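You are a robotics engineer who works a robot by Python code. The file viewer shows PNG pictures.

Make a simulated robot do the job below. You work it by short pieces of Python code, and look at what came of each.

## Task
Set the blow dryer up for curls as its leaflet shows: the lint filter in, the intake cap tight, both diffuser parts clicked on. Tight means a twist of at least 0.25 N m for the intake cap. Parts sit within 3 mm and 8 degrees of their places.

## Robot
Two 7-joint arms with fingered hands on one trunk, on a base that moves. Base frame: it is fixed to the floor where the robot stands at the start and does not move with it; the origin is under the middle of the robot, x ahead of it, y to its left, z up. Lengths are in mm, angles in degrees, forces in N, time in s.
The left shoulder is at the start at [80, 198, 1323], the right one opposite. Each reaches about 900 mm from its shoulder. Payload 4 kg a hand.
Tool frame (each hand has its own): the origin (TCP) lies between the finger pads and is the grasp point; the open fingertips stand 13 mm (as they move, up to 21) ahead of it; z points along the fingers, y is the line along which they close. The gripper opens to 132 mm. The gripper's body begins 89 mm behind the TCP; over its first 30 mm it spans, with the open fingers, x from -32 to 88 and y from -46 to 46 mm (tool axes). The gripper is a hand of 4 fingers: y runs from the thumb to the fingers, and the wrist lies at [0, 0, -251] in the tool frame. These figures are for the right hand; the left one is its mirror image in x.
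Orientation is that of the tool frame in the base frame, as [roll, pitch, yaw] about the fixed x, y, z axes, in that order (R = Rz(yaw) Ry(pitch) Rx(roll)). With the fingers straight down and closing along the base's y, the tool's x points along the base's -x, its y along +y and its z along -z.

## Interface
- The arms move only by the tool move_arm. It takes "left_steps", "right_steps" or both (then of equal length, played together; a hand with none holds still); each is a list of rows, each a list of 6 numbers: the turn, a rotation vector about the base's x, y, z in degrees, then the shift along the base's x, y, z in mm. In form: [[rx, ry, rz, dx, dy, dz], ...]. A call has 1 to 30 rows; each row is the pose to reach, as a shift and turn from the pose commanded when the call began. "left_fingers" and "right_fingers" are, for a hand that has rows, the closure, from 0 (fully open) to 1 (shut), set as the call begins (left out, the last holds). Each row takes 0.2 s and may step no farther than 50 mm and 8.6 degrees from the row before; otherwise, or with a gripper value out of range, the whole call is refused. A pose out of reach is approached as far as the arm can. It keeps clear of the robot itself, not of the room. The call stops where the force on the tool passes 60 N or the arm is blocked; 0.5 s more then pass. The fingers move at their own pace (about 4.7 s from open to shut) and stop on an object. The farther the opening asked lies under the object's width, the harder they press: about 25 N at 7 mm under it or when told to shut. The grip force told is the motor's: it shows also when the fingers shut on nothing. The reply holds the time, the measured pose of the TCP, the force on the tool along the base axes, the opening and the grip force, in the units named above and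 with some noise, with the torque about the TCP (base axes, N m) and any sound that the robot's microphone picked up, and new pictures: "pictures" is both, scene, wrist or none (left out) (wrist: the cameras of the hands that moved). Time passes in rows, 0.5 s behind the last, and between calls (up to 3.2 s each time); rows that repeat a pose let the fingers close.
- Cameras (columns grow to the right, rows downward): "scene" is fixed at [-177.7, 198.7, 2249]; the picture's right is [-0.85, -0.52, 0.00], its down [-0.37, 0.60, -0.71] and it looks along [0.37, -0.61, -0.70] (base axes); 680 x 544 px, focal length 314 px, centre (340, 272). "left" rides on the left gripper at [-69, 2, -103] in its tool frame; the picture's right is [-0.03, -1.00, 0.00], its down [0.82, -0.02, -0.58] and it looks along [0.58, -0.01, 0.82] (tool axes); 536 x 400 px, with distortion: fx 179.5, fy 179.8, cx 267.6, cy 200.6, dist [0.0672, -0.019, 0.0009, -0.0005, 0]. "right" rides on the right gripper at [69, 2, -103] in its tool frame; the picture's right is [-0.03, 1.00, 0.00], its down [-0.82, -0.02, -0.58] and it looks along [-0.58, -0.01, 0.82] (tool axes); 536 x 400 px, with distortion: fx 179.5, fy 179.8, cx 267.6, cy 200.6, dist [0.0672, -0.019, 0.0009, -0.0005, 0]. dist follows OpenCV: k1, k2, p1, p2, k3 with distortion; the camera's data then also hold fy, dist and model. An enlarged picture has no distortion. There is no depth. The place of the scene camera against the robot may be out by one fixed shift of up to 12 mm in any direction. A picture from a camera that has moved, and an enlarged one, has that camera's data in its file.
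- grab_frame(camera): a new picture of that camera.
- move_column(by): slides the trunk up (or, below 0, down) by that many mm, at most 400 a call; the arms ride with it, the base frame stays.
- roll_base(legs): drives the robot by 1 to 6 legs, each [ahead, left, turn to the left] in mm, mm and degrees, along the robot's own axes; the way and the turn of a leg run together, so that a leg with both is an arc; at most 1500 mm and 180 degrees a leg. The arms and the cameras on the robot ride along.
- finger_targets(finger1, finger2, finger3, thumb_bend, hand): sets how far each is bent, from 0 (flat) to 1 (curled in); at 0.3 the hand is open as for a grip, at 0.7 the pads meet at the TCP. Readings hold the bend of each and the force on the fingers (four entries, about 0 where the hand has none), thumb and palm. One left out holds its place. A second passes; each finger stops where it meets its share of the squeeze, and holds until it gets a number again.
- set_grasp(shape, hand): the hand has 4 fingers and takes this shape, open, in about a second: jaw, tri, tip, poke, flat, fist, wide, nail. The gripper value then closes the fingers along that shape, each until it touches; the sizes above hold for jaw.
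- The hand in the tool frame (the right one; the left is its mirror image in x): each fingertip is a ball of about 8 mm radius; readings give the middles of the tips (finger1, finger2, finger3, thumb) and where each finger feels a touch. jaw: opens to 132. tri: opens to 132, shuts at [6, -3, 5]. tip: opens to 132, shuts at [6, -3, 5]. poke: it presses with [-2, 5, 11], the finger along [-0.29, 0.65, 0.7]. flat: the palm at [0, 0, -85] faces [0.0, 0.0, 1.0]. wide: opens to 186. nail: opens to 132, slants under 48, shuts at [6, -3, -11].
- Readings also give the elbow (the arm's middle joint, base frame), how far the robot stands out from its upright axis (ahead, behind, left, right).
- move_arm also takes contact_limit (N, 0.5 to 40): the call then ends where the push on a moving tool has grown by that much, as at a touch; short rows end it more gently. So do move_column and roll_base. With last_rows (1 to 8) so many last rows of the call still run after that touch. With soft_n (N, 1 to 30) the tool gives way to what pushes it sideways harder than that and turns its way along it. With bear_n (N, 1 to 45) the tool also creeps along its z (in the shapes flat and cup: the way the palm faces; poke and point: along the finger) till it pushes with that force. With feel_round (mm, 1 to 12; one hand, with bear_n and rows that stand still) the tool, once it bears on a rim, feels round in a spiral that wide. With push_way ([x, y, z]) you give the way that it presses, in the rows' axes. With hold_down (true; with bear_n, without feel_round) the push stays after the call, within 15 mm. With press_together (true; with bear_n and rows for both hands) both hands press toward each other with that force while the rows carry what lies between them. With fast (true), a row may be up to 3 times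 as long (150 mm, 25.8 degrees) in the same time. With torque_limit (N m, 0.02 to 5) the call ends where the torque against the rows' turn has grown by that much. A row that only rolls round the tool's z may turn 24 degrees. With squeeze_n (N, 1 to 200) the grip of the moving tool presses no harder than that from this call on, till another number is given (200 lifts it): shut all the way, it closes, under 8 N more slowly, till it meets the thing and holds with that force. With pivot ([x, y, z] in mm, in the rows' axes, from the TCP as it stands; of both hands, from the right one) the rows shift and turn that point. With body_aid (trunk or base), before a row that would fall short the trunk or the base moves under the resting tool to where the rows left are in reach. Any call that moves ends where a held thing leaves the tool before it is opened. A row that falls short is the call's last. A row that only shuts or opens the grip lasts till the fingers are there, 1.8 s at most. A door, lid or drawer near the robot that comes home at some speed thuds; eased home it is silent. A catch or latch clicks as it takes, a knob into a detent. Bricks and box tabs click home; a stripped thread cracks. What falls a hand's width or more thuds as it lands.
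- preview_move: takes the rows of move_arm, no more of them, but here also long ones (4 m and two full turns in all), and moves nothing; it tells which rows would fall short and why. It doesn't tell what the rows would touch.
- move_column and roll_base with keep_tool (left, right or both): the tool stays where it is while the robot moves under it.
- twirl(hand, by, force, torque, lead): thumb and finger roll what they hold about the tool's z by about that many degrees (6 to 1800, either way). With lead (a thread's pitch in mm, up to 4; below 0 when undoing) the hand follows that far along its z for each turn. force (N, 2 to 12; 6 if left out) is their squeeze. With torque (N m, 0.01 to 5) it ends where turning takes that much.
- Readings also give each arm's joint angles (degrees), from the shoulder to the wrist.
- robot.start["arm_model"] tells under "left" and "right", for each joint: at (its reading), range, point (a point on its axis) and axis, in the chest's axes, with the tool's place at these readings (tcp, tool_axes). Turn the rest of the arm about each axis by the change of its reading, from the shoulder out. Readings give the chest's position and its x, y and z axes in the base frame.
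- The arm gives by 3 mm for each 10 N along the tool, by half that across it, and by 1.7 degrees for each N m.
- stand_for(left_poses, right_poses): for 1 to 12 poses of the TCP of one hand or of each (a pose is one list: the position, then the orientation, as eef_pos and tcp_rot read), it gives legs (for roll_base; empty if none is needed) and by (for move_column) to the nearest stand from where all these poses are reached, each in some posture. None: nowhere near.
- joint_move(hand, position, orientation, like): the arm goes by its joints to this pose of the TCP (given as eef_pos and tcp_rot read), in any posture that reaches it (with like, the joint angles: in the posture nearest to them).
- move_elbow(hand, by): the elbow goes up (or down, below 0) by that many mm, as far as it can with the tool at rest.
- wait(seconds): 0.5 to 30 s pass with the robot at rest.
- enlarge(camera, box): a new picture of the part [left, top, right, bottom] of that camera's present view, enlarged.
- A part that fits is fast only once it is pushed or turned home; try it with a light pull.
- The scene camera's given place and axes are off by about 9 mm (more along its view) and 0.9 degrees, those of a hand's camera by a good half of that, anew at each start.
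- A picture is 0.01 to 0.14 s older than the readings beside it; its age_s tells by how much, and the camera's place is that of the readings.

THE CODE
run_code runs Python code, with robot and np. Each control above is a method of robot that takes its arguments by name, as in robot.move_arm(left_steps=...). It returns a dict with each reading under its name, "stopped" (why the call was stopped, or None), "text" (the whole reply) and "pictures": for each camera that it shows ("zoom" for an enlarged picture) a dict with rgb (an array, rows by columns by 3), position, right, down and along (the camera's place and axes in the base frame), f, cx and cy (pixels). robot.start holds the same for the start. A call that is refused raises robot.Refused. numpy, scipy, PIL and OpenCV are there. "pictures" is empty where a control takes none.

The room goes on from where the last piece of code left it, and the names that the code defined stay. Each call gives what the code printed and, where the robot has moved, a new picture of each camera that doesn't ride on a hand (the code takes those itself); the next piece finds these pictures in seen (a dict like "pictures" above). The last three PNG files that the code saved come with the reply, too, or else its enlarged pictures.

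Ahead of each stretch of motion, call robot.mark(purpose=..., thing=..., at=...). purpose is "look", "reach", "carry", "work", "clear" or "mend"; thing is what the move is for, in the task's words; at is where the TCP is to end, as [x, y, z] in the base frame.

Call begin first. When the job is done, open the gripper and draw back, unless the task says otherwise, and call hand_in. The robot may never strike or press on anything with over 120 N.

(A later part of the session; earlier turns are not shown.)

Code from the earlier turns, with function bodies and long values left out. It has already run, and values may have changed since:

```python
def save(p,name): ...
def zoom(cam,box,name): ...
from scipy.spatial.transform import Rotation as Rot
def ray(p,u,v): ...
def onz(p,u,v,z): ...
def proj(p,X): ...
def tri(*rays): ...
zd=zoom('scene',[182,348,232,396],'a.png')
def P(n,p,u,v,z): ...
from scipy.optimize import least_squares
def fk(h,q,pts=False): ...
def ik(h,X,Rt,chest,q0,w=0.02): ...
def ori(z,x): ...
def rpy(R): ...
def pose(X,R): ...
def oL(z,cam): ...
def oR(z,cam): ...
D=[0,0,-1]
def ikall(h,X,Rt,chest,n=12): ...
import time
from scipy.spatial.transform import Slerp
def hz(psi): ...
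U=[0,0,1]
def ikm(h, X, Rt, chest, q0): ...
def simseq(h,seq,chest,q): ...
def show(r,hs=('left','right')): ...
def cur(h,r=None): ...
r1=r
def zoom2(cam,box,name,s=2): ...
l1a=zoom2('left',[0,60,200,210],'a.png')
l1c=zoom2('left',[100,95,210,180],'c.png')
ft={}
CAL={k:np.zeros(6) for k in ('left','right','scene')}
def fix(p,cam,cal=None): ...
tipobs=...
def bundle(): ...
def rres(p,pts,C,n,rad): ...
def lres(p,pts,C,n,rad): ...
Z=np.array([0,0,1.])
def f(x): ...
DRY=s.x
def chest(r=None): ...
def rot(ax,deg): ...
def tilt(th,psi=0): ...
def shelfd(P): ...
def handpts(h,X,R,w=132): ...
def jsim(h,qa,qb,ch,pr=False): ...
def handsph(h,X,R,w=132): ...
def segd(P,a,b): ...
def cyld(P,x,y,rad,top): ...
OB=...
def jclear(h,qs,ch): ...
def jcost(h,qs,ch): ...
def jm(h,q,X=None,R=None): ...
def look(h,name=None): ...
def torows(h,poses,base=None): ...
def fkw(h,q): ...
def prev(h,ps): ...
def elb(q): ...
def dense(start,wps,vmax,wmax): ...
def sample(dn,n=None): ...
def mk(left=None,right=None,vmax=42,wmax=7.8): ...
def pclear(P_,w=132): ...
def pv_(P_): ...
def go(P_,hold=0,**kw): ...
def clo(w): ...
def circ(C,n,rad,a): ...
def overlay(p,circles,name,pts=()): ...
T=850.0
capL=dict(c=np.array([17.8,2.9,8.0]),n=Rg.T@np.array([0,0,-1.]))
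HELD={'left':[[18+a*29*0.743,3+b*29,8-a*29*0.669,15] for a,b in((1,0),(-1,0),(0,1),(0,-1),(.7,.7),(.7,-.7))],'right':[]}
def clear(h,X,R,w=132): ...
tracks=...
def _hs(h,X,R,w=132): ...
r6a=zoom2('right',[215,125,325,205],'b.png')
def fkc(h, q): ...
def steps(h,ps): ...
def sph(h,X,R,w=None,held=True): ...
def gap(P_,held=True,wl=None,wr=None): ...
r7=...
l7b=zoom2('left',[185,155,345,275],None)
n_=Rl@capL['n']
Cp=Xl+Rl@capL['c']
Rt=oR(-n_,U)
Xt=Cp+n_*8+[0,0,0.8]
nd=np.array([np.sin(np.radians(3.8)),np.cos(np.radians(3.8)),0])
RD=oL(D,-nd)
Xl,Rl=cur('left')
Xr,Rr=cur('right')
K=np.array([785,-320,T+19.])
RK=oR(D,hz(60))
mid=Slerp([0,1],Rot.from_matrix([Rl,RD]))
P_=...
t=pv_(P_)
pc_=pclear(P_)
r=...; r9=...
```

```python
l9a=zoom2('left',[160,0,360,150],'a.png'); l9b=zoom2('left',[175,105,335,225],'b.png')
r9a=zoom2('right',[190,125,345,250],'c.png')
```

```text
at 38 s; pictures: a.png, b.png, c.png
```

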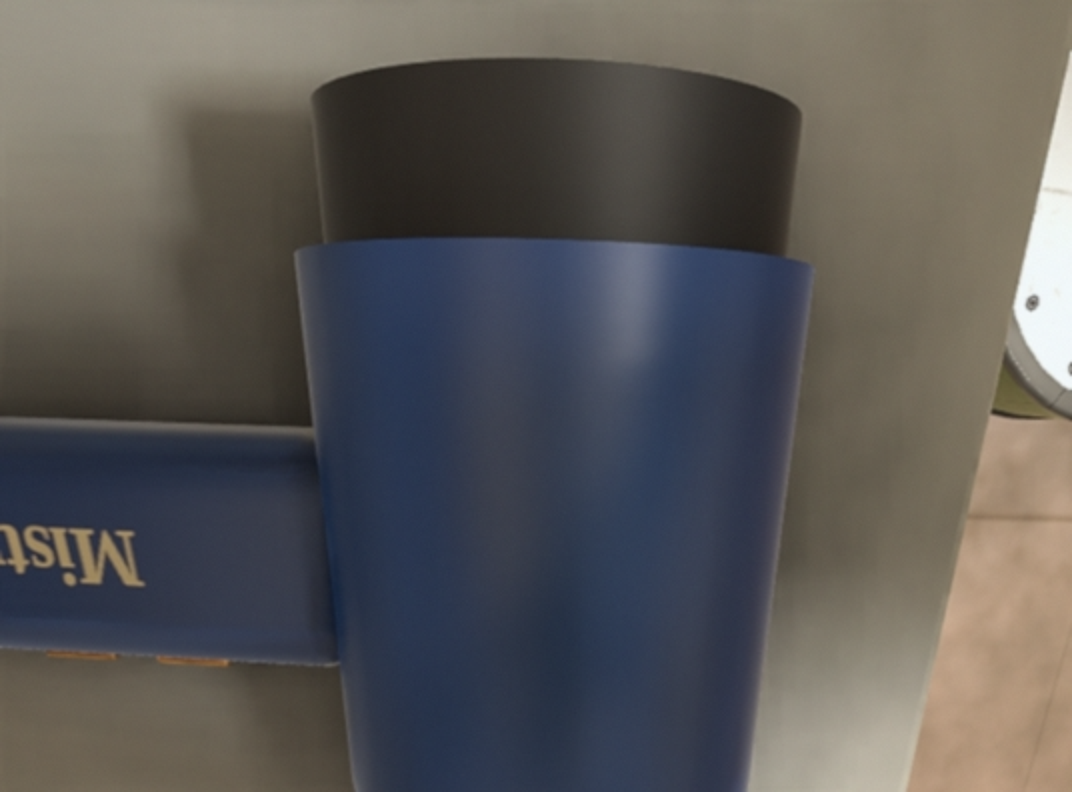

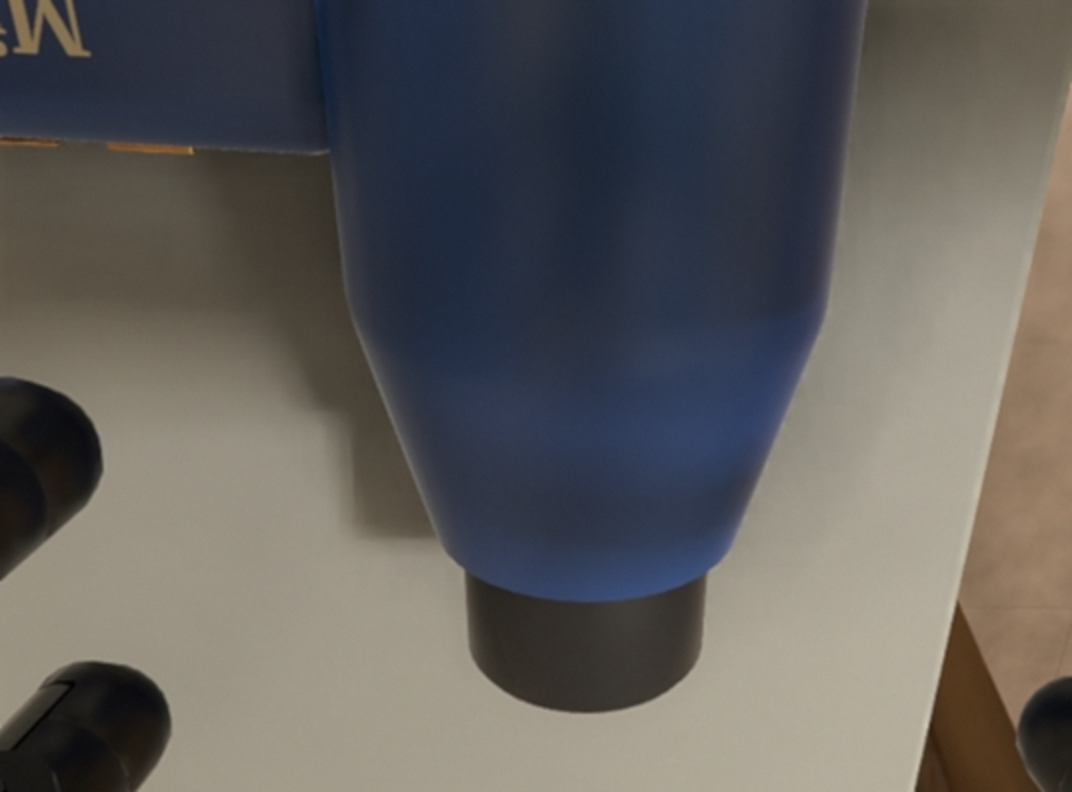

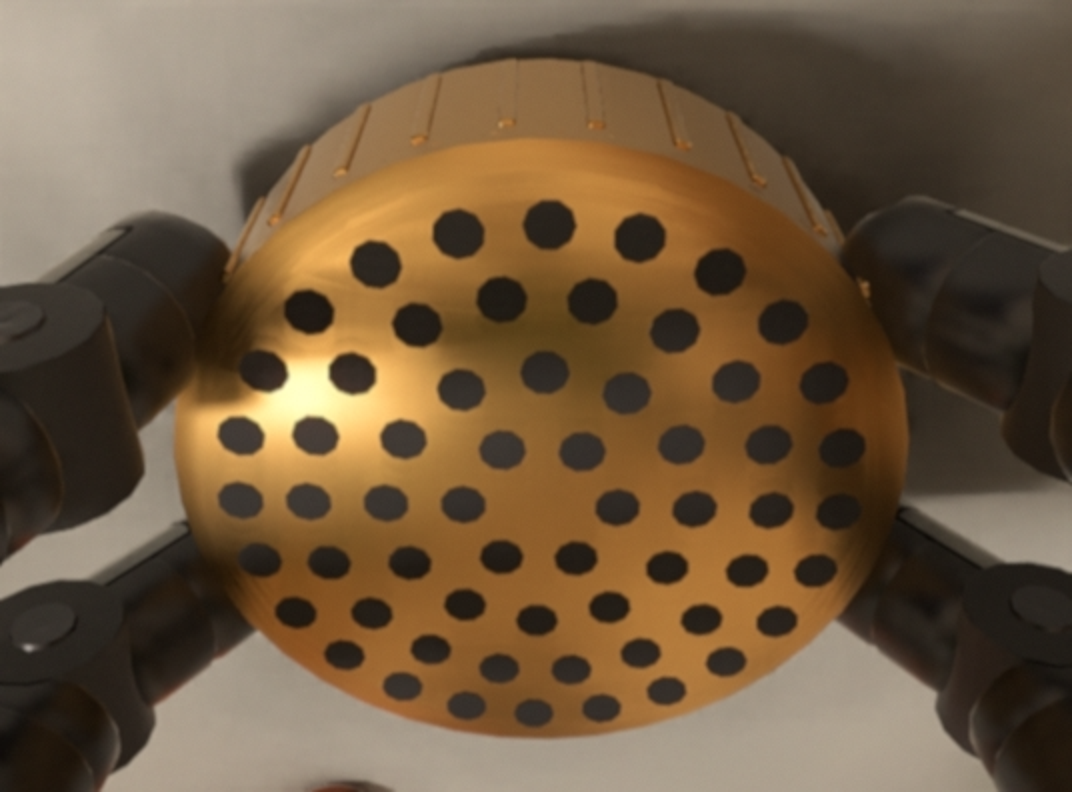

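```python
tracks[10].append(('left',l9a,143,586))
def dryres(x,cal,w=1):
    pa=fix(l1a,'left',cal); pb=fix(l1c,'left',cal); sd=fix(zd,'scene',cal); p1=fix(l9a,'left',cal); p2=fix(l9b,'left',cal); p3=fix(r6a,'right',cal)
    C=x[:3]; n=np.array([x[3],1,x[4]]); n/=np.linalg.norm(n); rc,ri,Rb,s1,s2,s3,r3,s4,r4,dep=x[5:15]
    A=rres(pb,[(491,430),(545,222),(610,188),(745,400),(740,665)],C,n,rc)+rres(pb,[(511,430),(610,234),(739,520),(710,670)],C+n*.7,n,ri)+\
     rres(pb,[(304,420),(380,170),(370,670)],C+n*s1,n,Rb)+rres(pb,[(590,325),(630,500)],C+n*dep,n,ri)+\
     lres(pa,[(380,218),(720,251),(430,600),(690,616)],C,n,Rb)+rres(pa,[(250,256),(216,350),(280,525)],C+n*s2,n,Rb)+rres(pa,[(70,290),(40,360),(100,485)],C+n*s3,n,r3)+lres(pa,[(30,273),(110,503)],C,n,r4)
    B=rres(p1,[(340,77),(430,61),(530,57),(660,66),(770,90)],C,n,rc)+lres(p1,[(312,110),(323,235),(802,125),(787,250)],C,n,rc)+rres(p1,[(340,241),(520,237),(700,246)],C+n*s1,n,Rb)+lres(p1,[(296,270),(352,770),(812,280),(751,770)],C,n,Rb)+\
      rres(p2,[(450,556),(520,593),(580,602),(660,592),(722,558)],C+n*s3,n,r3)+rres(p2,[(475,660),(520,699),(585,713),(650,700),(697,660)],C+n*s4,n,r4)+lres(p2,[(467,600),(705,600)],C,n,r4)+rres(p2,[(347,300),(827,305)],C+n*s2,n,Rb)
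    Cc_=rres(p3,[(209,440),(365,301),(510,430),(355,584)],C,n,rc)+rres(p3,[(182,430),(360,257)],C+n*s1,n,Rb)+rres(p3,[(255,137)],C+n*s4,n,r4)
    o,d=ray(p3,350,418); Cc_+=list(np.cross(C+n*dep-o,d))
    return list(np.array(A)/1.0)+list(np.array(B)/.5)+list(np.array(Cc_)/1.0)+[(C[2]-Rb-T)/.5,x[4]/.003]
capout=[(174,440),(215,310),(330,195),(530,137),(720,177),(860,300),(908,450),(860,590),(720,704),(540,738),(360,703),(220,585)]
caprim=[(310,143),(440,73),(530,58),(660,79),(780,152)]
def extra(cal,y):
    res=dryres(y[:15],cal)
    Xr,Rr=cur('right',r9); rc,zt_,hh=y[15:18]; p=fix(r9a,'right',cal); c0=np.r_[y[18:20],zt_]
    res+=list(np.array(rres(p,capout,Xr+Rr@c0,Rr[:,2],rc-.2)+rres(p,caprim,Xr+Rr@(c0+[0,0,hh]),Rr[:,2],rc))/.4)+[(zt_+4.3)/1.0,(y[18]-.1)/.7,(y[19]-1.0)/.3,(rc-38.2)/.4]
    Xl,Rl=cur('left',r7); p=fix(l7b,'left',cal); n=Rl@capL['n']; C=Xl+Rl@(capL['c']+y[20:23])-n*(hh+.5-11)
    res+=list(np.array(rres(p,[(174,390),(510,60),(840,390),(510,728),(270,160),(745,158),(745,628),(272,630)],C,n,rc))/.4)+list(y[20:23]/[.8,.3,.8])
    return res
Y0=np.r_[DRY,38.2,-4.3,22.5,0,1,0,0,0]
ZP={12:T,16:T}
def bundle():
    global Y0
    X0=[tri(*[ray(fix(p,c),u,v) for c,p,u,v in t])[0] for t in tracks]; nt=len(tracks)
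    def f(x):
        cal={'left':x[0:6],'right':x[6:12],'scene':x[12:18]}; rad=x[18]; dz=x[19]; res=[]
        for h,i,c,pts in tipobs:
            p=fix(ft[h][i],h,cal); X,R=cur(h,r1); C=X+R@(np.array(c)+[0,0,dz])
            for u,v in pts:
                o,d=ray(p,u+200-700*i,v); res.append((np.linalg.norm(np.cross(C-o,d))-rad)/0.5)
        for k,t in enumerate(tracks):
            X=x[20+3*k:23+3*k]
            for c,p,u,v in t:
                o,d=ray(fix(p,c,cal),u,v); res+=list(np.cross(X-o,d)/(2.5 if c=='scene' or np.linalg.norm(X-o)>400 else 1.2))
            if k in ZP: res.append((X[2]-ZP[k])/1.)
        res+=list(x[0:3]/5)+list(x[3:6]/.5)+list(x[6:9]/5)+list(x[9:12]/.5)+list(x[12:15]/12)+list(x[15:18]/.9)+[dz/.5]
        return np.array(res+extra(cal,x[20+3*nt:]))
    s=least_squares(f,np.r_[CAL['left'],CAL['right'],CAL['scene'],8.5,0,np.ravel(X0),Y0],loss='soft_l1',max_nfev=10,x_scale='jac')
    x=s.x; CAL.update(left=x[0:6],right=x[6:12],scene=x[12:18]); Y0=x[20+3*nt:]
    print({k:np.round(v,2).tolist() for k,v in CAL.items()},x[18:20],'rms',np.sqrt(np.mean(s.fun**2))); print(Y0,np.degrees(Y0[3:5]))
    for k in (7,8,10,11,12,13,16): print(k,tri(*[ray(fix(p,c),u,v) for c,p,u,v in tracks[k]]))
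    return s
t0=time.time(); s=bundle(); print(time.time()-t0)
DRY=Y0[:15]; Cd=DRY[:3]; nd=np.array([DRY[3],1,0]); nd/=np.linalg.norm(nd); ed=np.cross(nd,Z)
p2=fix(l9b,'left');p1=fix(l9a,'left')
for nm,p,uv,z in (('handle front',p2,(300,154),897),('btn',p2,(192,154),888),('btn',p2,(108,150),888),('handle back',p1,(300,427),872)):
    v=onz(p,*uv,z)-Cd; print(nm,round(v@nd,1),round(v@ed,1))
sd=fix(zd,'scene'); print(tri(ray(sd,264,220),ray(p2,192,154)))
```

```text
{'left': [1.59, -2.47, -9.87, 0.55, 0.16, 0.39], 'right': [-0.78, -2.46, -0.36, -0.29, 0.15, 0.13], 'scene': [-0.13, 0.93, -12.21, 0.21, 0.68, 0.54]} [ 8.3 -1.6] rms 0.5510418707889505
[ 710.7 -172.6  889.2    0.1    0.    33.5   28.9   37.6   15.8   93.7
  134.9   26.3  160.8   21.9   15.6   38.5   -5.4   24.1    0.2    0.1
    0.1   -0.     0.2] [3.4 0. ]
7 (array([ 979.2, -613.8,  871. ]), [2.4, 4.2, 1.2, 1.3])
8 (array([ 758.2, -730. ,  924.7]), [0.6, 0.6])
10 (array([ 782.8, -120.6,  894.6]), [2.7, 2.2, 3.6])
11 (array([969.8, -61.7, 878.2]), [1.3, 1.3])
12 (array([1130.5,  181.9,  849.2]), [1.3, 0.5, 1.0])
13 (array([ 941. ,  193.5, 1115.1]), [0.6, 0.6])
16 (array([647.1, 205.7, 850.6]), [3.7, 3.7])
5.817849636077881
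handle front 71.5 41.0
btn 73.9 59.1
btn 73.6 71.4
handle back 37.8 44.4
(array([778.5, -99.4, 871.5]), [1.1, 1.1])
at 38 s; pictures: none, as the robot has not moved
```

```python
RD=oL(D,-nd); GD=Cd+nd*107.5; GD[2]=891
P_=mk(left=[(GD+[0,0,45],RD),(GD,RD)],right=[([785.5,-321,868.5],RK)],vmax=24)
print(GD,pv_(P_))
robot.mark(purpose='reach',thing='blow dryer',at=GD.tolist())
r=go(P_,left_fingers=clo(92)); r10=r; L8=look('left','a.png')
```

```text
[717.  -65.3 891. ] every row is in reach
t 39.5 stopped: None
left pos [718.0, -69.3, 890.4] rot [179.9, 0.0, 86.5] F [-0.2, 0.9, -0.4] T [0.0, 0.01, 0.0] w 91.9 g 0.1
   q [6.2, -7.5, 62.0, 52.0, 50.3, -135.0, 40.3] ff [0.0, 0.0, 0.0, 0.1, 0.0, 0.0] tips [[-18.6, 54.0, 4.8], [17.9, 53.0, 5.9], [18.4, -54.0, 5.3], [-18.2, -53.9, 5.3]]
right pos [785.4, -318.9, 869.9] rot [-179.9, 0.1, 60.2] F [0.1, -0.9, 1.6] T [0.0, 0.06, 0.02] w 59.8 g 24.3
   q [-20.9, 21.4, 51.0, 18.5, 35.9, -110.8, 87.1] ff [22.2, 23.4, 22.0, 0.0, 22.2, 0.0] tips [[18.8, 39.6, 5.5], [-17.9, 39.1, 4.6], [-16.9, -37.8, 4.7], [18.4, -36.9, 4.9]]
  * right_touch [[15.5, 34.9, 5.2], [-16.8, 35.5, 4.9], [-16.9, -32.7, 4.6], [16.2, -33.0, 4.4]]
  * left joints allow a turn about the tool's z of [230.0, -140.0]
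  * right joints allow a turn about the tool's z of [90.0, -270.0]
at 40 s; pictures: scene, a.png
```

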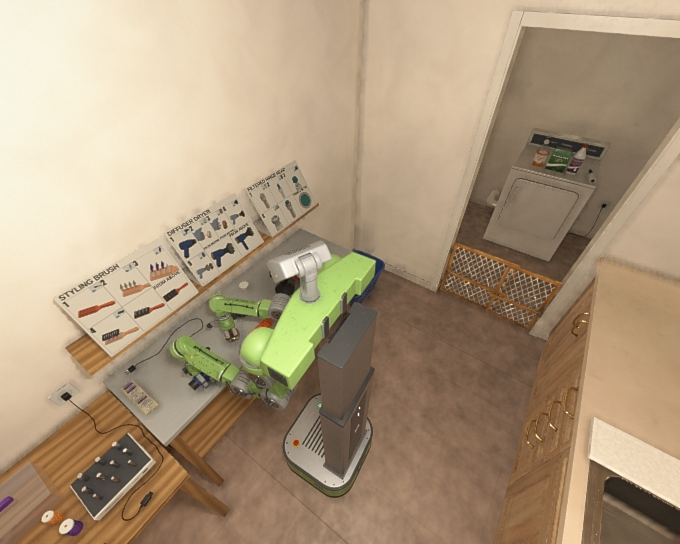

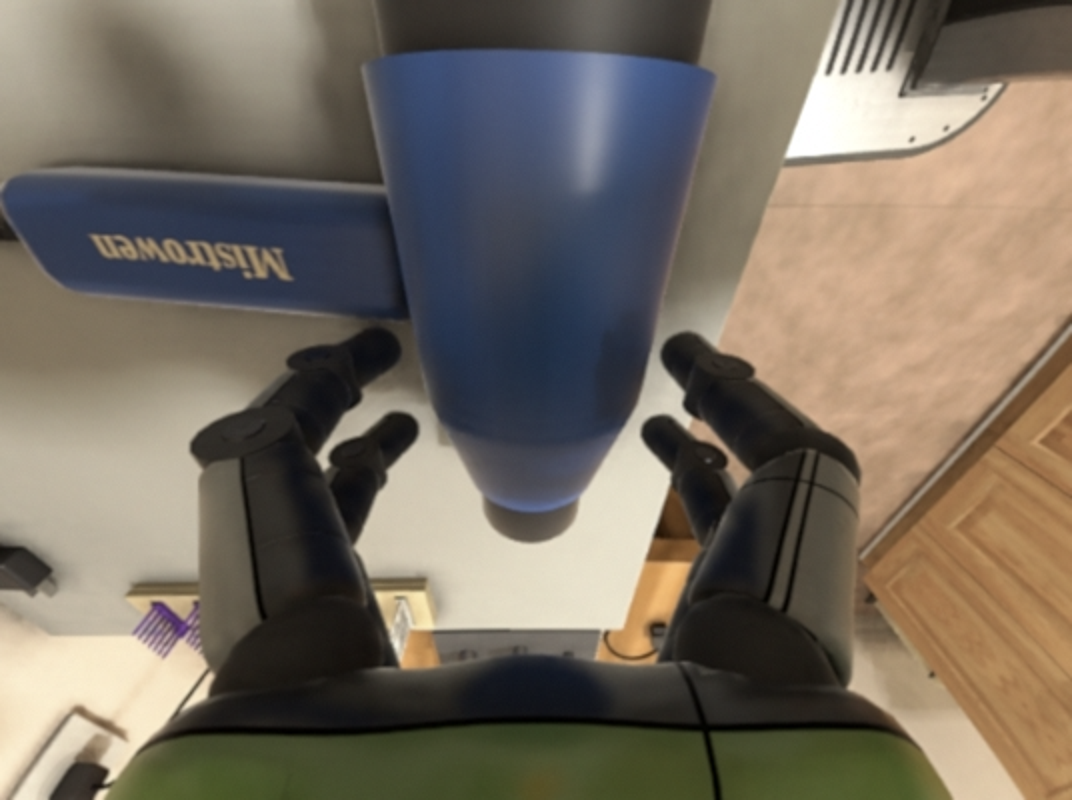

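```python
Kpos=cur('right')[0]+cur('right')[1]@np.array([0.2,0.8,0]); print(Kpos)
r=show(robot.move_arm(left_steps=[[0,0,0,-1,2.2,0]]*6,right_steps=[[0]*6]*6,left_fingers=clo(30),right_fingers=clo(84))); r11=r
L8=look('left','a.png'); R8=look('right','b.png')
```

```text
[ 786.2 -319.1  869.9]
t 41.3 stopped: None
left pos [716.3, -64.3, 889.1] rot [179.9, 0.1, 86.5] F [-0.5, 0.8, 0.1] T [-0.03, 0.01, -0.03] w 63.0 g 25.2
   q [6.7, -7.9, 62.2, 52.3, 50.5, -135.0, 39.9] ff [21.1, 21.2, 22.2, 0.0, 20.8, 0.0] tips [[-18.0, 42.3, 4.8], [18.7, 33.3, 5.4], [17.1, -34.8, 5.0], [-19.3, -42.2, 4.9]]
right pos [784.5, -318.6, 869.5] rot [-179.9, 0.1, 60.2] F [-0.5, 0.5, 0.0] T [-0.02, 0.03, 0.02] w 82.0 g 0.0
   q [-20.9, 21.3, 51.1, 18.6, 35.9, -110.7, 87.1] ff [0.0, 0.0, 0.1, 0.0, 0.0, 0.0] tips [[17.9, 49.9, 5.1], [-17.9, 49.1, 4.8], [-18.3, -49.2, 5.4], [18.8, -50.3, 4.6]]
  * left_mean force [-0.06, 0.27, 0.2]
  * left_touch [[-17.6, 37.3, 5.1], [17.1, 28.6, 4.8], [17.4, -30.0, 5.8], [-19.4, -38.1, 5.7]]
  * right_mean force [-0.05, -0.23, 0.46]
  * left joints allow a turn about the tool's z of [230.0, -140.0]
  * right joints allow a turn about the tool's z of [90.0, -270.0]
at 41 s; pictures: scene, a.png, b.png
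```

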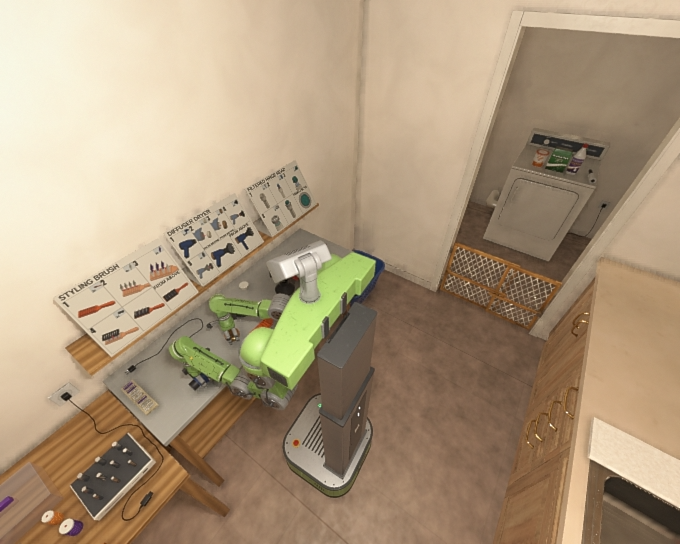

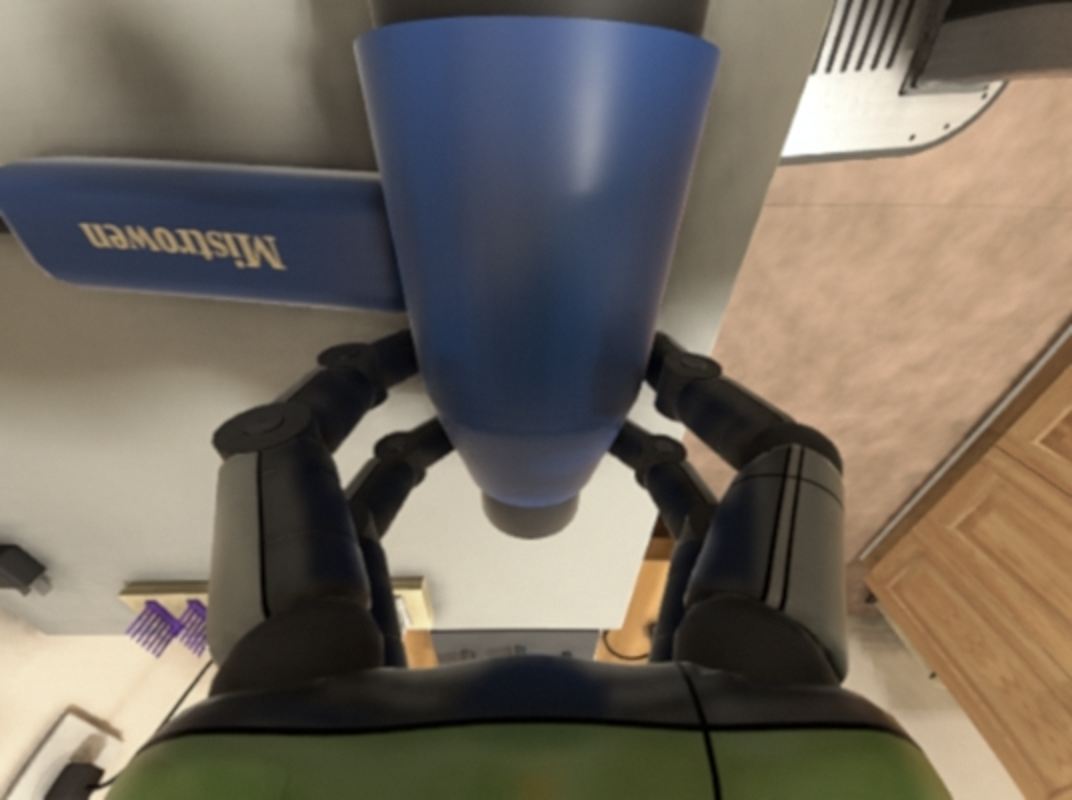

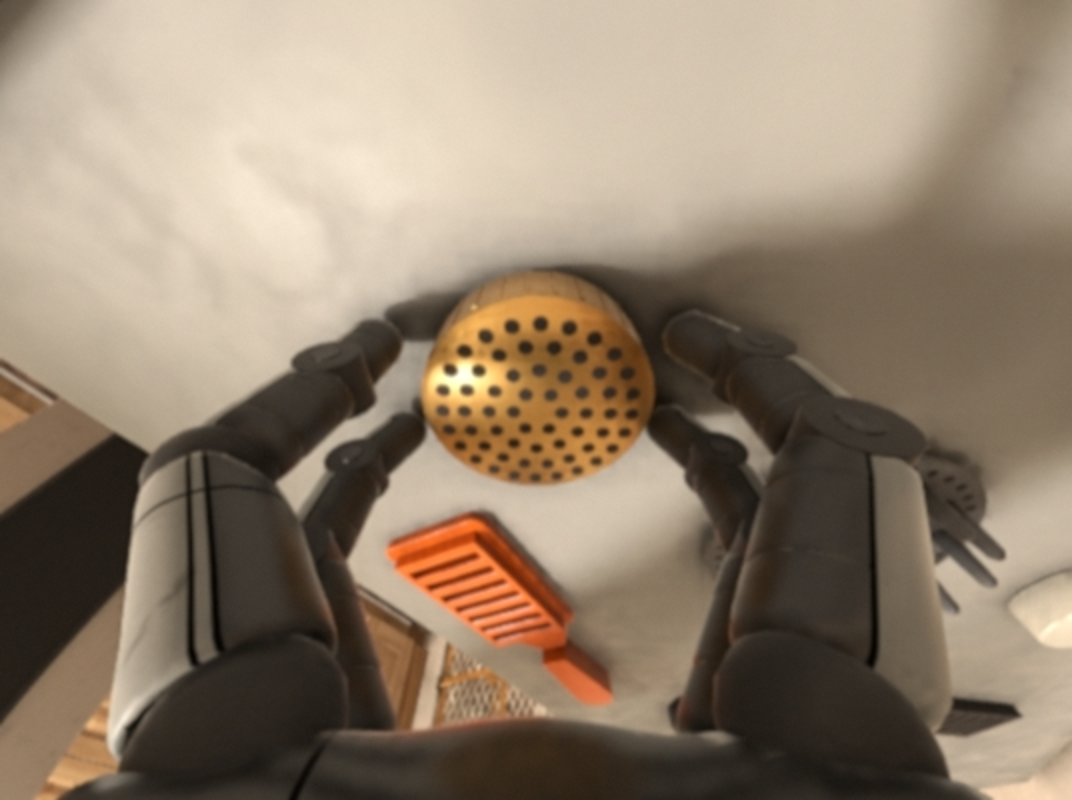

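```python
L11=L8
OBd={k:OB.pop(k) for k in ('dryer','handle')}
OB['cap']=lambda P:cyld(P,Kpos[0],Kpos[1],39,874)
HELD['right']=[]
HELD['left']=[[x,0,1.5,38] for x in(-75,-45,-15)]+[[10,0,1.5,31],[33,0,1.5,23]]+[[-52,y,1.5+y*.14,23] for y in(55,85,115,140)]
Xl,Rl=cur('left');Xr,Rr=cur('right')
W=np.array([720,-170,940.]);RW=oL(hz(-45),U)
mid=Slerp([0,1],Rot.from_matrix([Rl,RW]))
RF=oR(tilt(46,-6),U); GF=np.array([979.5,-614.5,865.5])-RF@np.array([-18,0,7.5])
midr=Slerp([0,1],Rot.from_matrix([Rr,RF]))
P_=mk(left=[(Xl+[0,-3,35],mid(.04).as_matrix()),([718,-115,965],mid(.5).as_matrix()),(W,RW)],
      right=[(Xr+[0,-2,32],midr(.05).as_matrix()),([830,-450,940],midr(.55).as_matrix()),([900,-570,935],midr(.92).as_matrix()),(GF-RF[:,2]*35+[0,0,8],RF)],vmax=38,wmax=7)
t=pv_(P_); pc_=pclear(P_); print(pc_,gap(P_),t)
print([round(clear('right',*p)['cap']) for p in P_['right']],[round(clear('left',*p)['table']) for p in P_['left']])
```

```text
{'left': (17, {'table': 14}), 'right': (17, {'shelf': 24, 'plate': 18, 'table': 19, 'cap': 4})} [87, 84, 90, 102, 119, 138, 160, 182, 205, 228, 252, 278, 301, 316, 330, 340, 346] every row is in reach
[4, 19, 25, 30, 34, 38, 45, 57, 72, 90, 106, 126, 152, 178, 203, 221, 229] [14, 42, 55, 64, 69, 70, 70, 69, 67, 64, 61, 57, 53, 48, 42, 37, 34]
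at 41 s; pictures: scene
```

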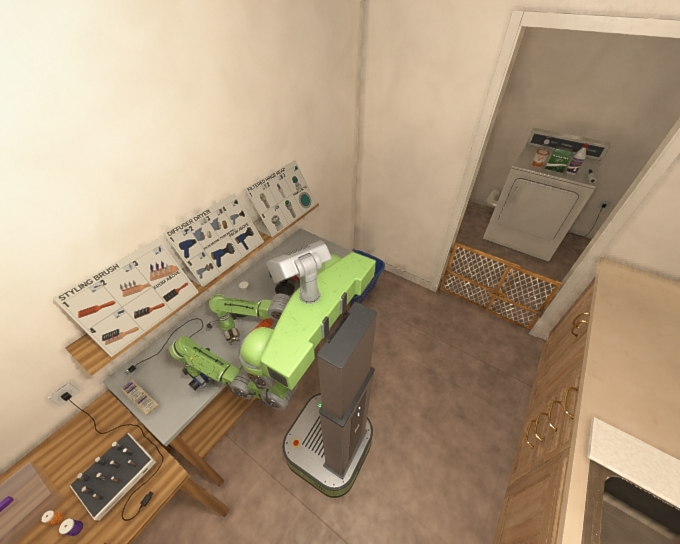

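```python
P_=mk(left=[(Xl+[0,-3,35],mid(.04).as_matrix()),([718,-115,965],mid(.5).as_matrix()),(W,RW)],
      right=[(Xr+[0,0,32],midr(.03).as_matrix()),([805,-450,950],midr(.6).as_matrix()),([880,-585,935],midr(.97).as_matrix()),(GF-RF[:,2]*35+[0,0,8],RF)],vmax=38,wmax=7)
t=pv_(P_); pc_=pclear(P_); print(pc_,t)
if 'short' not in t and pc_['right'][1]['shelf']>30:
    robot.mark(purpose='reach',thing='lint filter',at=GF.tolist())
    r=go(P_,right_fingers=clo(84)); r12=r; L9=look('left','a.png'); R9=look('right','b.png')
    r12a=zoom2('right',[205,135,325,225],None); overlay(fix(r12a,'right'),[([979.5,-614.5,869.5],Z,28.4)],'c.png')
```

```text
{'left': (17, {'table': 14}), 'right': (17, {'shelf': 33, 'plate': 17, 'table': 21, 'cap': 4})} every row is in reach
t 46.0 stopped: None
left pos [719.3, -170.7, 942.3] rot [10.1, 90.0, -34.7] F [0.4, -0.4, -3.8] T [0.0, 0.11, -0.02] w 62.9 g 25.1
   q [25.5, -35.0, 56.2, 57.0, 118.6, -84.6, 11.9] ff [22.0, 22.2, 23.3, 0.0, 20.6, 0.0] tips [[-18.0, 42.3, 4.8], [18.7, 33.3, 5.4], [17.1, -34.8, 5.0], [-19.3, -42.2, 4.9]]
right pos [963.3, -613.2, 915.6] rot [-179.8, -45.8, -6.4] F [0.4, -0.1, 0.2] T [0.0, 0.0, 0.02] w 83.9 g 0.1
   q [9.5, 11.6, 50.3, 31.3, 17.6, -55.4, 101.0] ff [0.0, 0.1, 0.1, 0.0, 0.1, 0.0] tips [[17.9, 49.9, 5.1], [-17.9, 49.1, 4.8], [-18.3, -49.2, 5.4], [18.4, -48.9, 5.4]]
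  * left_touch [[-18.6, 37.8, 5.3], [17.3, 29.3, 5.6], [16.6, -29.1, 4.9], [-18.8, -37.9, 4.6]]
  * left joints allow a turn about the tool's z of [190.0, -170.0]
  * right joints allow a turn about the tool's z of [70.0, -270.0]
at 46 s; pictures: scene, a.png, b.png, c.png
```

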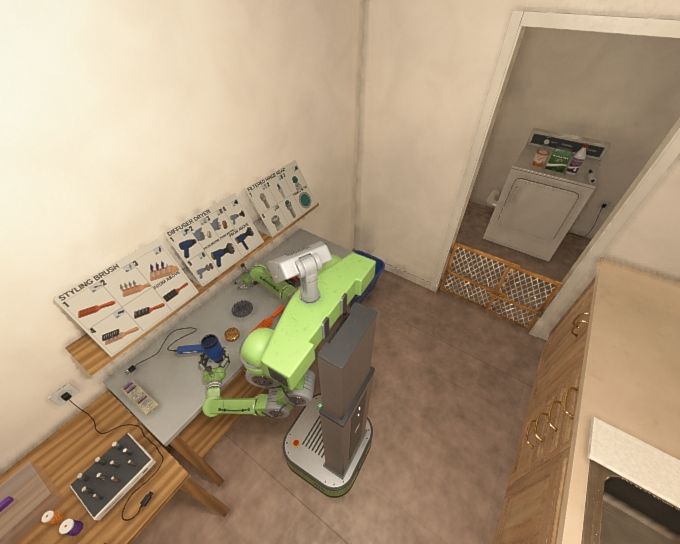

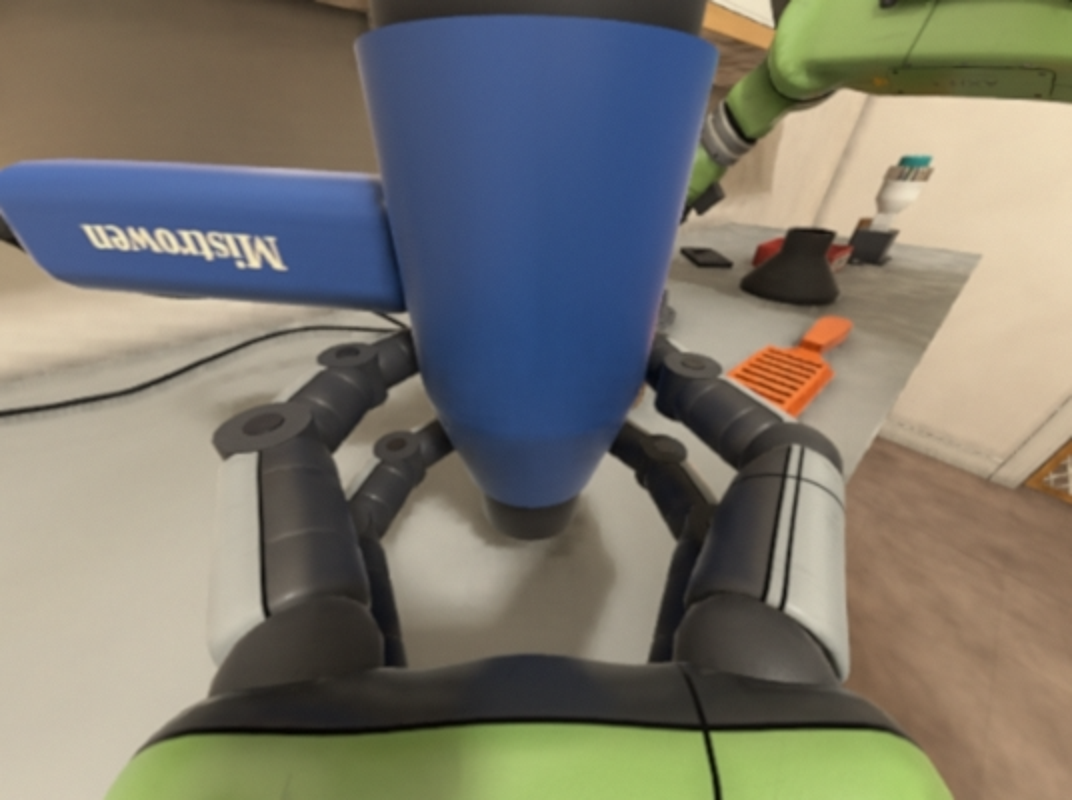

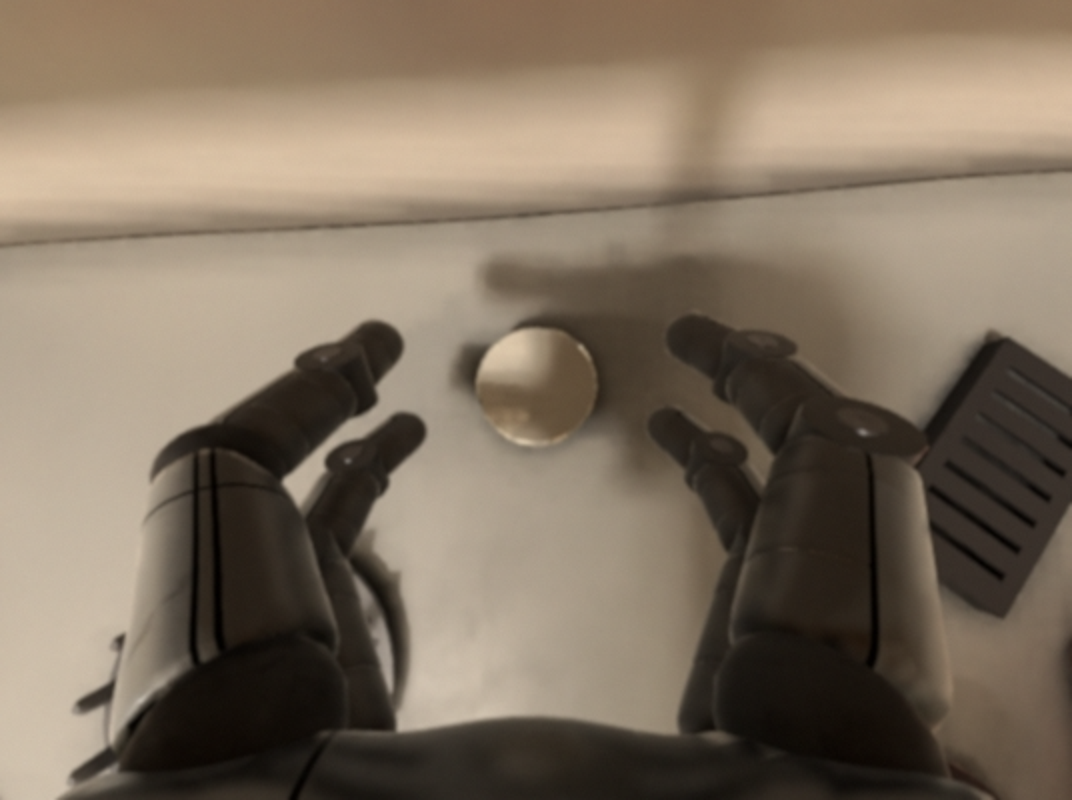

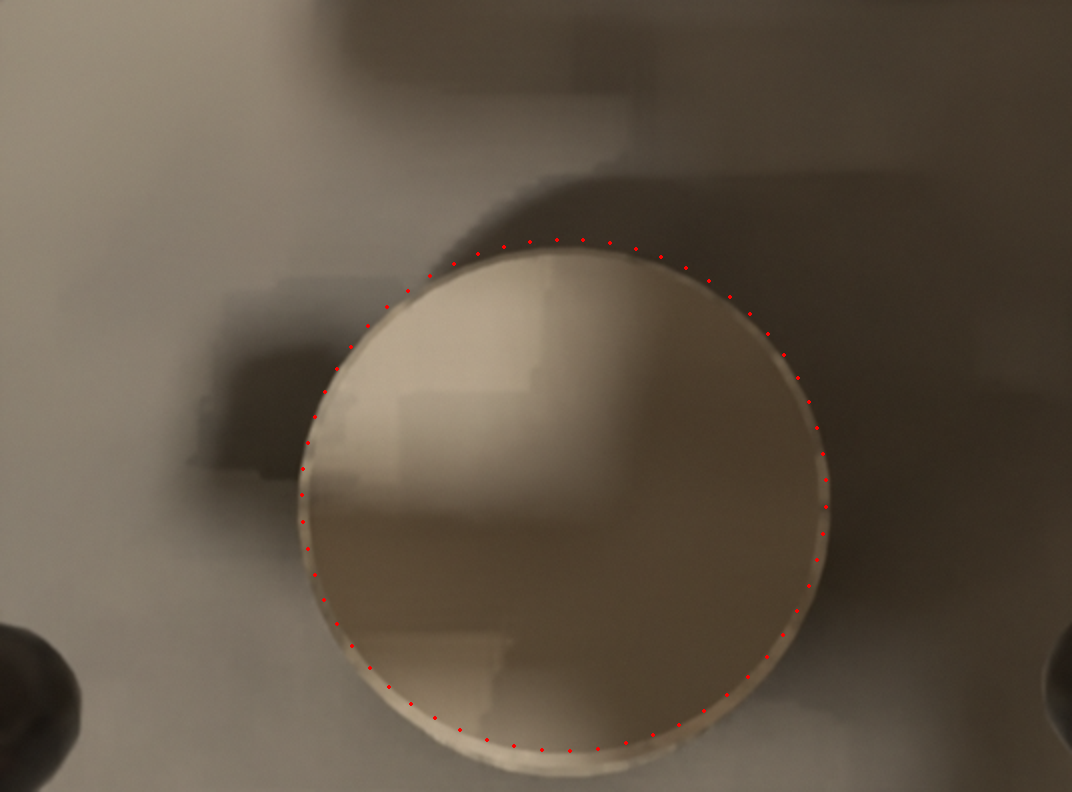

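```python
Fc=onz(fix(r12a,'right'),564,503,869); print(Fc)
GF=np.array([Fc[0],Fc[1],864.3])-RF@np.array([-18,0,7.0])
X0=cur('right')[0]
P_=mk(right=[(X0+(GF-X0)*np.array([.75,.75,.55]),RF),(GF,RF)],vmax=18)
r=go(P_,right_fingers=clo(70))
if not r['stopped'] and np.linalg.norm(r['right_ft_force'])<2:
    r=show(robot.finger_targets(hand='right',finger2=0.7,finger3=0.7),('right',)); print(r['right_bend'])
r13=r; R10=look('right','a.png'); r13a=zoom2('right',[205,165,325,255],'b.png')
Xr,Rr=cur('right'); print([Xr+Rr@np.array(t) for t in r['right_fingertips']])
zs=zoom2('scene',[228,270,262,298],'c.png',1)
```

```text
[ 977.9 -614.3  869. ]
t 47.3 stopped: None
right pos [985.2, -616.2, 881.2] rot [-180.0, -46.3, -6.4] F [-0.7, 0.3, -0.7] T [0.01, -0.05, 0.0] w 68.3 g 0.0
   q [9.3, 20.9, 39.3, 25.7, 15.1, -46.0, 97.9] ff [0.1, 0.0, 0.1, 0.0, 0.1, 0.0] tips [[18.1, 41.7, 4.9], [-17.6, 42.8, 4.5], [-18.8, -42.5, 4.5], [18.0, -41.8, 5.5]]
  * left_touch [[-18.5, 36.7, 5.2], [16.7, 28.9, 4.5], [16.7, -29.7, 5.0], [-18.7, -37.2, 4.6]]
  * right joints allow a turn about the tool's z of [80.0, -270.0]
t 48.3 stopped: None
right pos [984.7, -615.1, 882.3] rot [-180.0, -46.3, -6.3] F [-0.1, 0.1, 2.9] T [0.0, 0.04, 0.0] w 70.5 g 4.7
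   q [9.3, 20.9, 39.4, 25.8, 15.1, -46.1, 97.9] ff [0.0, 4.9, 4.7, 0.1, 0.0, 0.0] tips [[18.0, 42.7, 5.2], [-17.9, 34.0, 9.8], [-17.5, -33.9, 9.0], [18.0, -42.7, 5.8]]
  * left_mean force [0.06, -0.32, -4.05]
  * left_touch [[-17.9, 36.9, 4.9], [16.5, 29.0, 4.6], [17.3, -29.4, 4.9], [-18.6, -38.3, 4.7]]
  * right_mean force [-0.16, 0.01, 0.99]
  * right_touch [None, [-18.6, 28.5, 9.2], [-17.3, -28.2, 10.4], None]
[0.49, 0.53, 0.53, 0.49]
[array([ 996.1, -659.3,  891.7]), array([ 975.7, -648.3,  862.6]), array([ 982.9, -580.8,  863.4]), array([1005.9, -574.5,  891.3])]
at 48 s; pictures: scene, a.png, b.png, c.png
```

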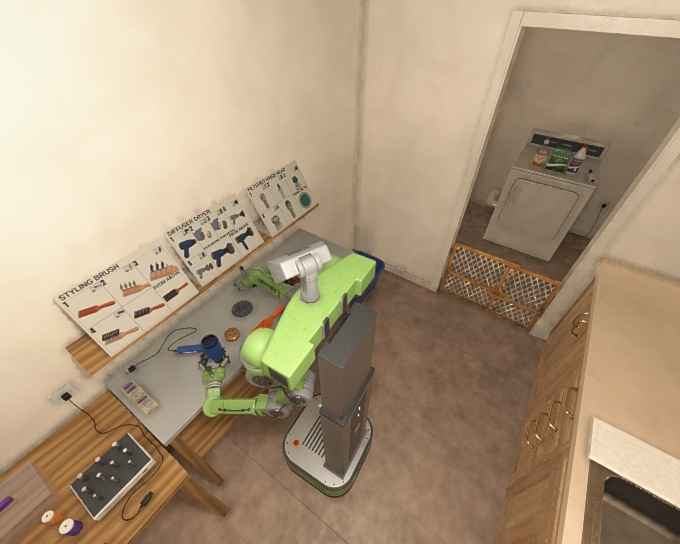

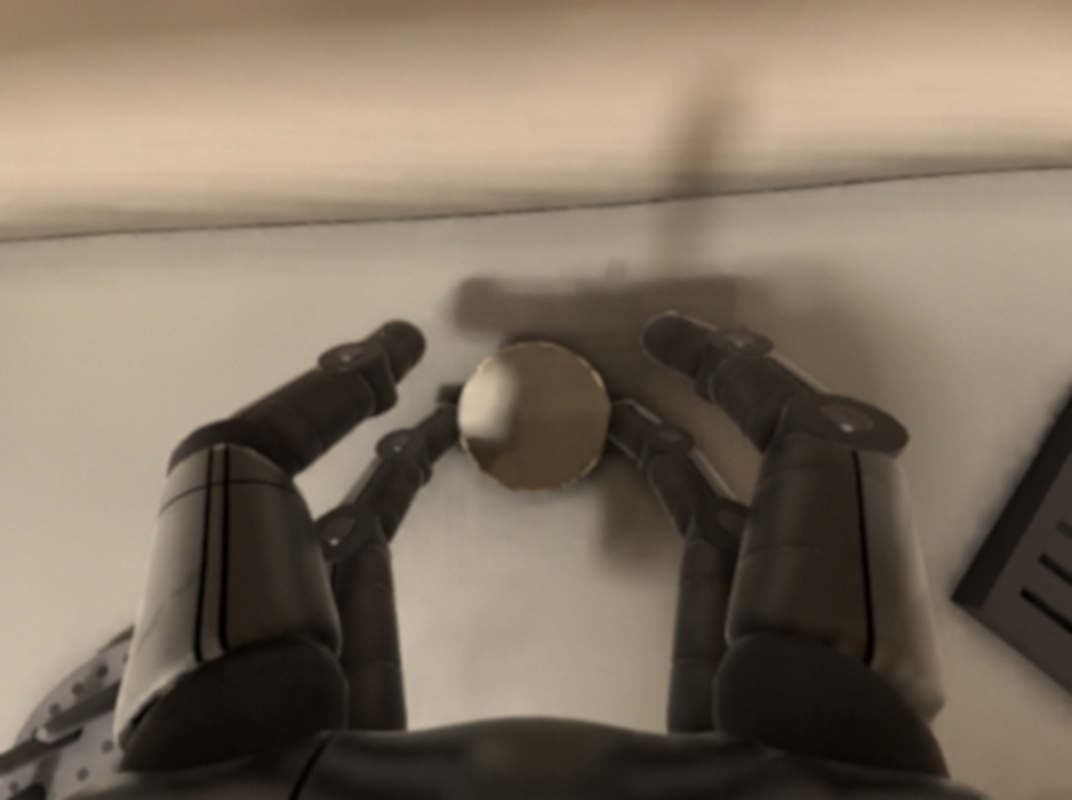

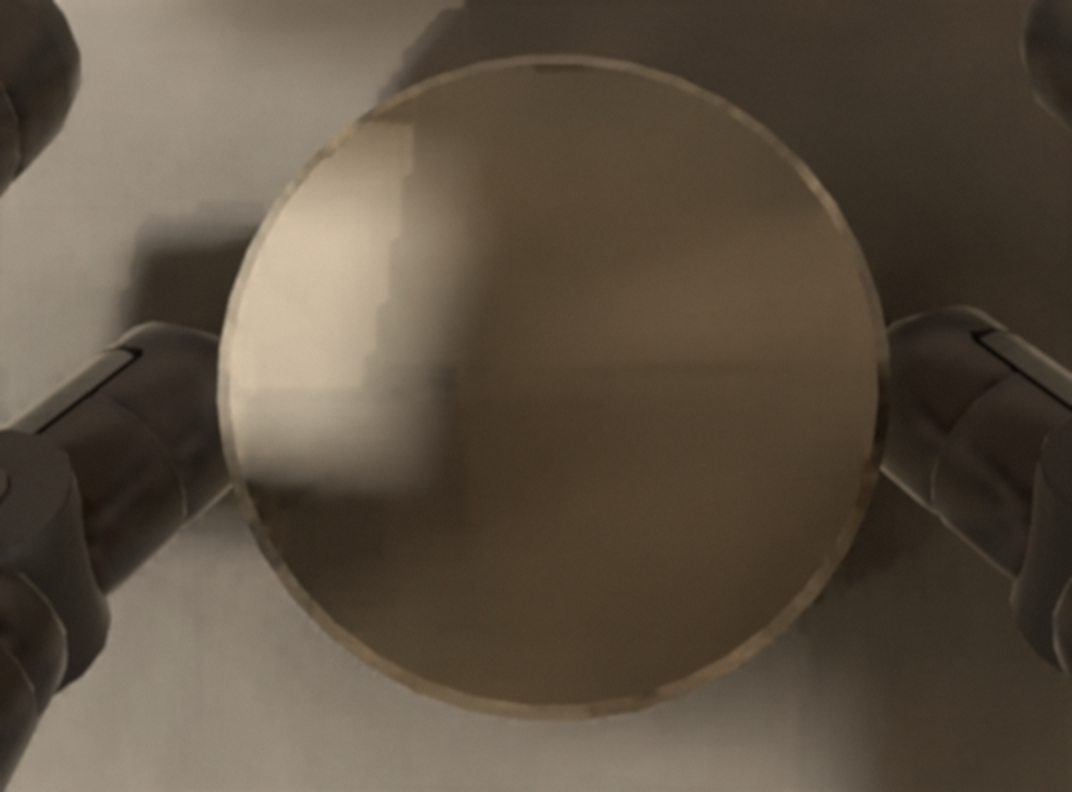

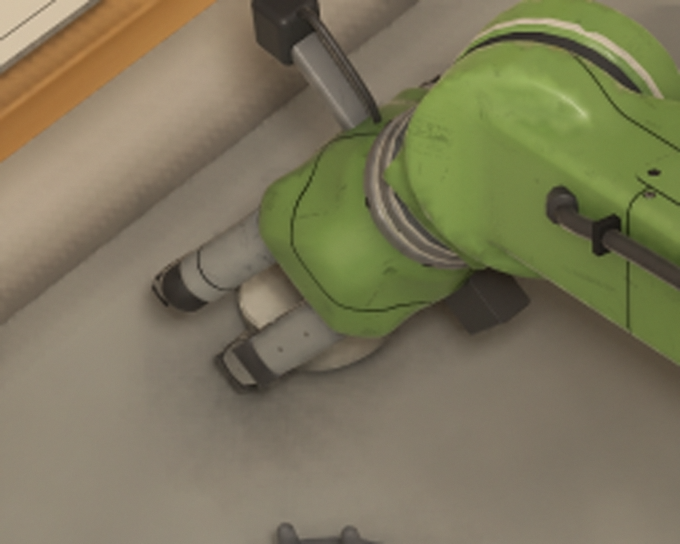

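```python
Xr,Rr=cur('right'); p=fix(r13a,'right')
filout=[(218,385),(320,150),(555,54),(790,152),(890,388),(790,624),(555,719),(318,622)]
s=least_squares(lambda x:rres(p,filout,np.array([x[0],x[1],868.3]),Z,x[2]),[978,-614,28]); print(s.x)
filT=dict(c=Rr.T@(np.array([s.x[0],s.x[1],T])-Xr),n=Rr.T@Z); print(filT)   # bottom centre, up normal
HELD['right']=[list(filT['c']+filT['n']*10+18*(np.cos(a)*np.array([0,1,0])+np.sin(a)*np.cross([0,1,0],filT['n'])))+[12] for a in np.arange(0,6.28,1.05)]
Xl,Rl=cur('left'); RIM=Xl+Rl@np.array([-108.5,-0.3,1.5]); print(RIM)
RI=rot(Z,44)@Rr
XI=RIM-RI@filT['c']
pre=XI+np.array(hz(38))*-52+[0,0,22]
P_=mk(right=[(Xr+[-8,0,25],Rr),([865,-560,960],rot(Z,10)@Rr),([735,-390,1065],rot(Z,28)@Rr),(pre,RI)],vmax=40)
t=pv_(P_); pc_=pclear(P_); print(pc_,gap(P_),t)
if 'short' not in t and pc_['right'][1]['shelf']>28 and min(gap(P_))>12:
    robot.mark(purpose='carry',thing='lint filter',at=XI.tolist())
    r=go(P_); r14=r; R11=look('right','a.png'); r14a=zoom2('right',[175,105,355,255],'b.png'); s14=zoom2('scene',[190,315,240,365],'c.png',1)
```

```text
[ 981.7 -613.8   29. ]
{'c': array([-25.5,  -0.9,  20. ]), 'n': array([ 0.7, -0. , -0.7])}
[ 720.  -172.  1050.9]
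{'right': (17, {'shelf': 20, 'plate': 30, 'table': 15})} [346, 345, 339, 325, 299, 273, 245, 217, 189, 162, 136, 107, 83, 63, 39, 28, 26] every row is in reach
at 48 s; pictures: scene
```

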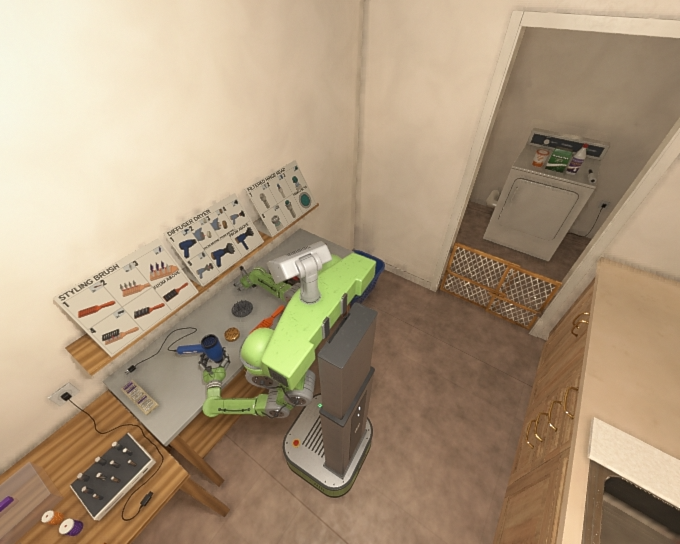

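```python
P_=mk(right=[(Xr+[-12,0,22],Rr),([835,-565,948],rot(Z,10)@Rr),([725,-400,1062],rot(Z,28)@Rr),(pre,RI)],vmax=40)
t=pv_(P_); pc_=pclear(P_); print(pc_,gap(P_),t)
if 'short' not in t and pc_['right'][1]['shelf']>28 and min(gap(P_))>12:
    robot.mark(purpose='carry',thing='lint filter',at=XI.tolist())
    r=go(P_); r14=r; R11=look('right','a.png'); r14a=zoom2('right',[175,105,355,255],'b.png'); s14=zoom2('scene',[190,315,240,365],'c.png',1)
```

```text
{'right': (17, {'shelf': 32, 'plate': 20, 'table': 14})} [346, 343, 339, 328, 305, 280, 253, 223, 196, 169, 142, 113, 88, 66, 41, 28, 26] every row is in reach
t 52.3 stopped: None
right pos [682.8, -202.6, 1105.8] rot [-179.8, -46.3, 37.9] F [0.7, -0.3, 0.3] T [-0.02, 0.01, 0.0] w 70.6 g 4.7
   q [-37.6, -34.1, 89.0, 74.0, 30.4, -99.1, 120.5] ff [0.1, 4.5, 4.6, 0.0, 0.1, 0.1] tips [[18.0, 42.7, 5.2], [-17.9, 34.0, 9.8], [-17.5, -33.9, 9.0], [18.0, -42.7, 5.8]]
  * left_touch [[-18.3, 37.5, 4.9], [17.5, 29.3, 4.7], [17.2, -30.1, 5.5], [-19.2, -38.3, 4.5]]
  * right_touch [None, [-19.0, 28.0, 9.4], [-18.3, -28.8, 10.3], None]
  * right joints allow a turn about the tool's z of [50.0, -300.0]
at 52 s; pictures: scene, a.png, b.png, c.png
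```

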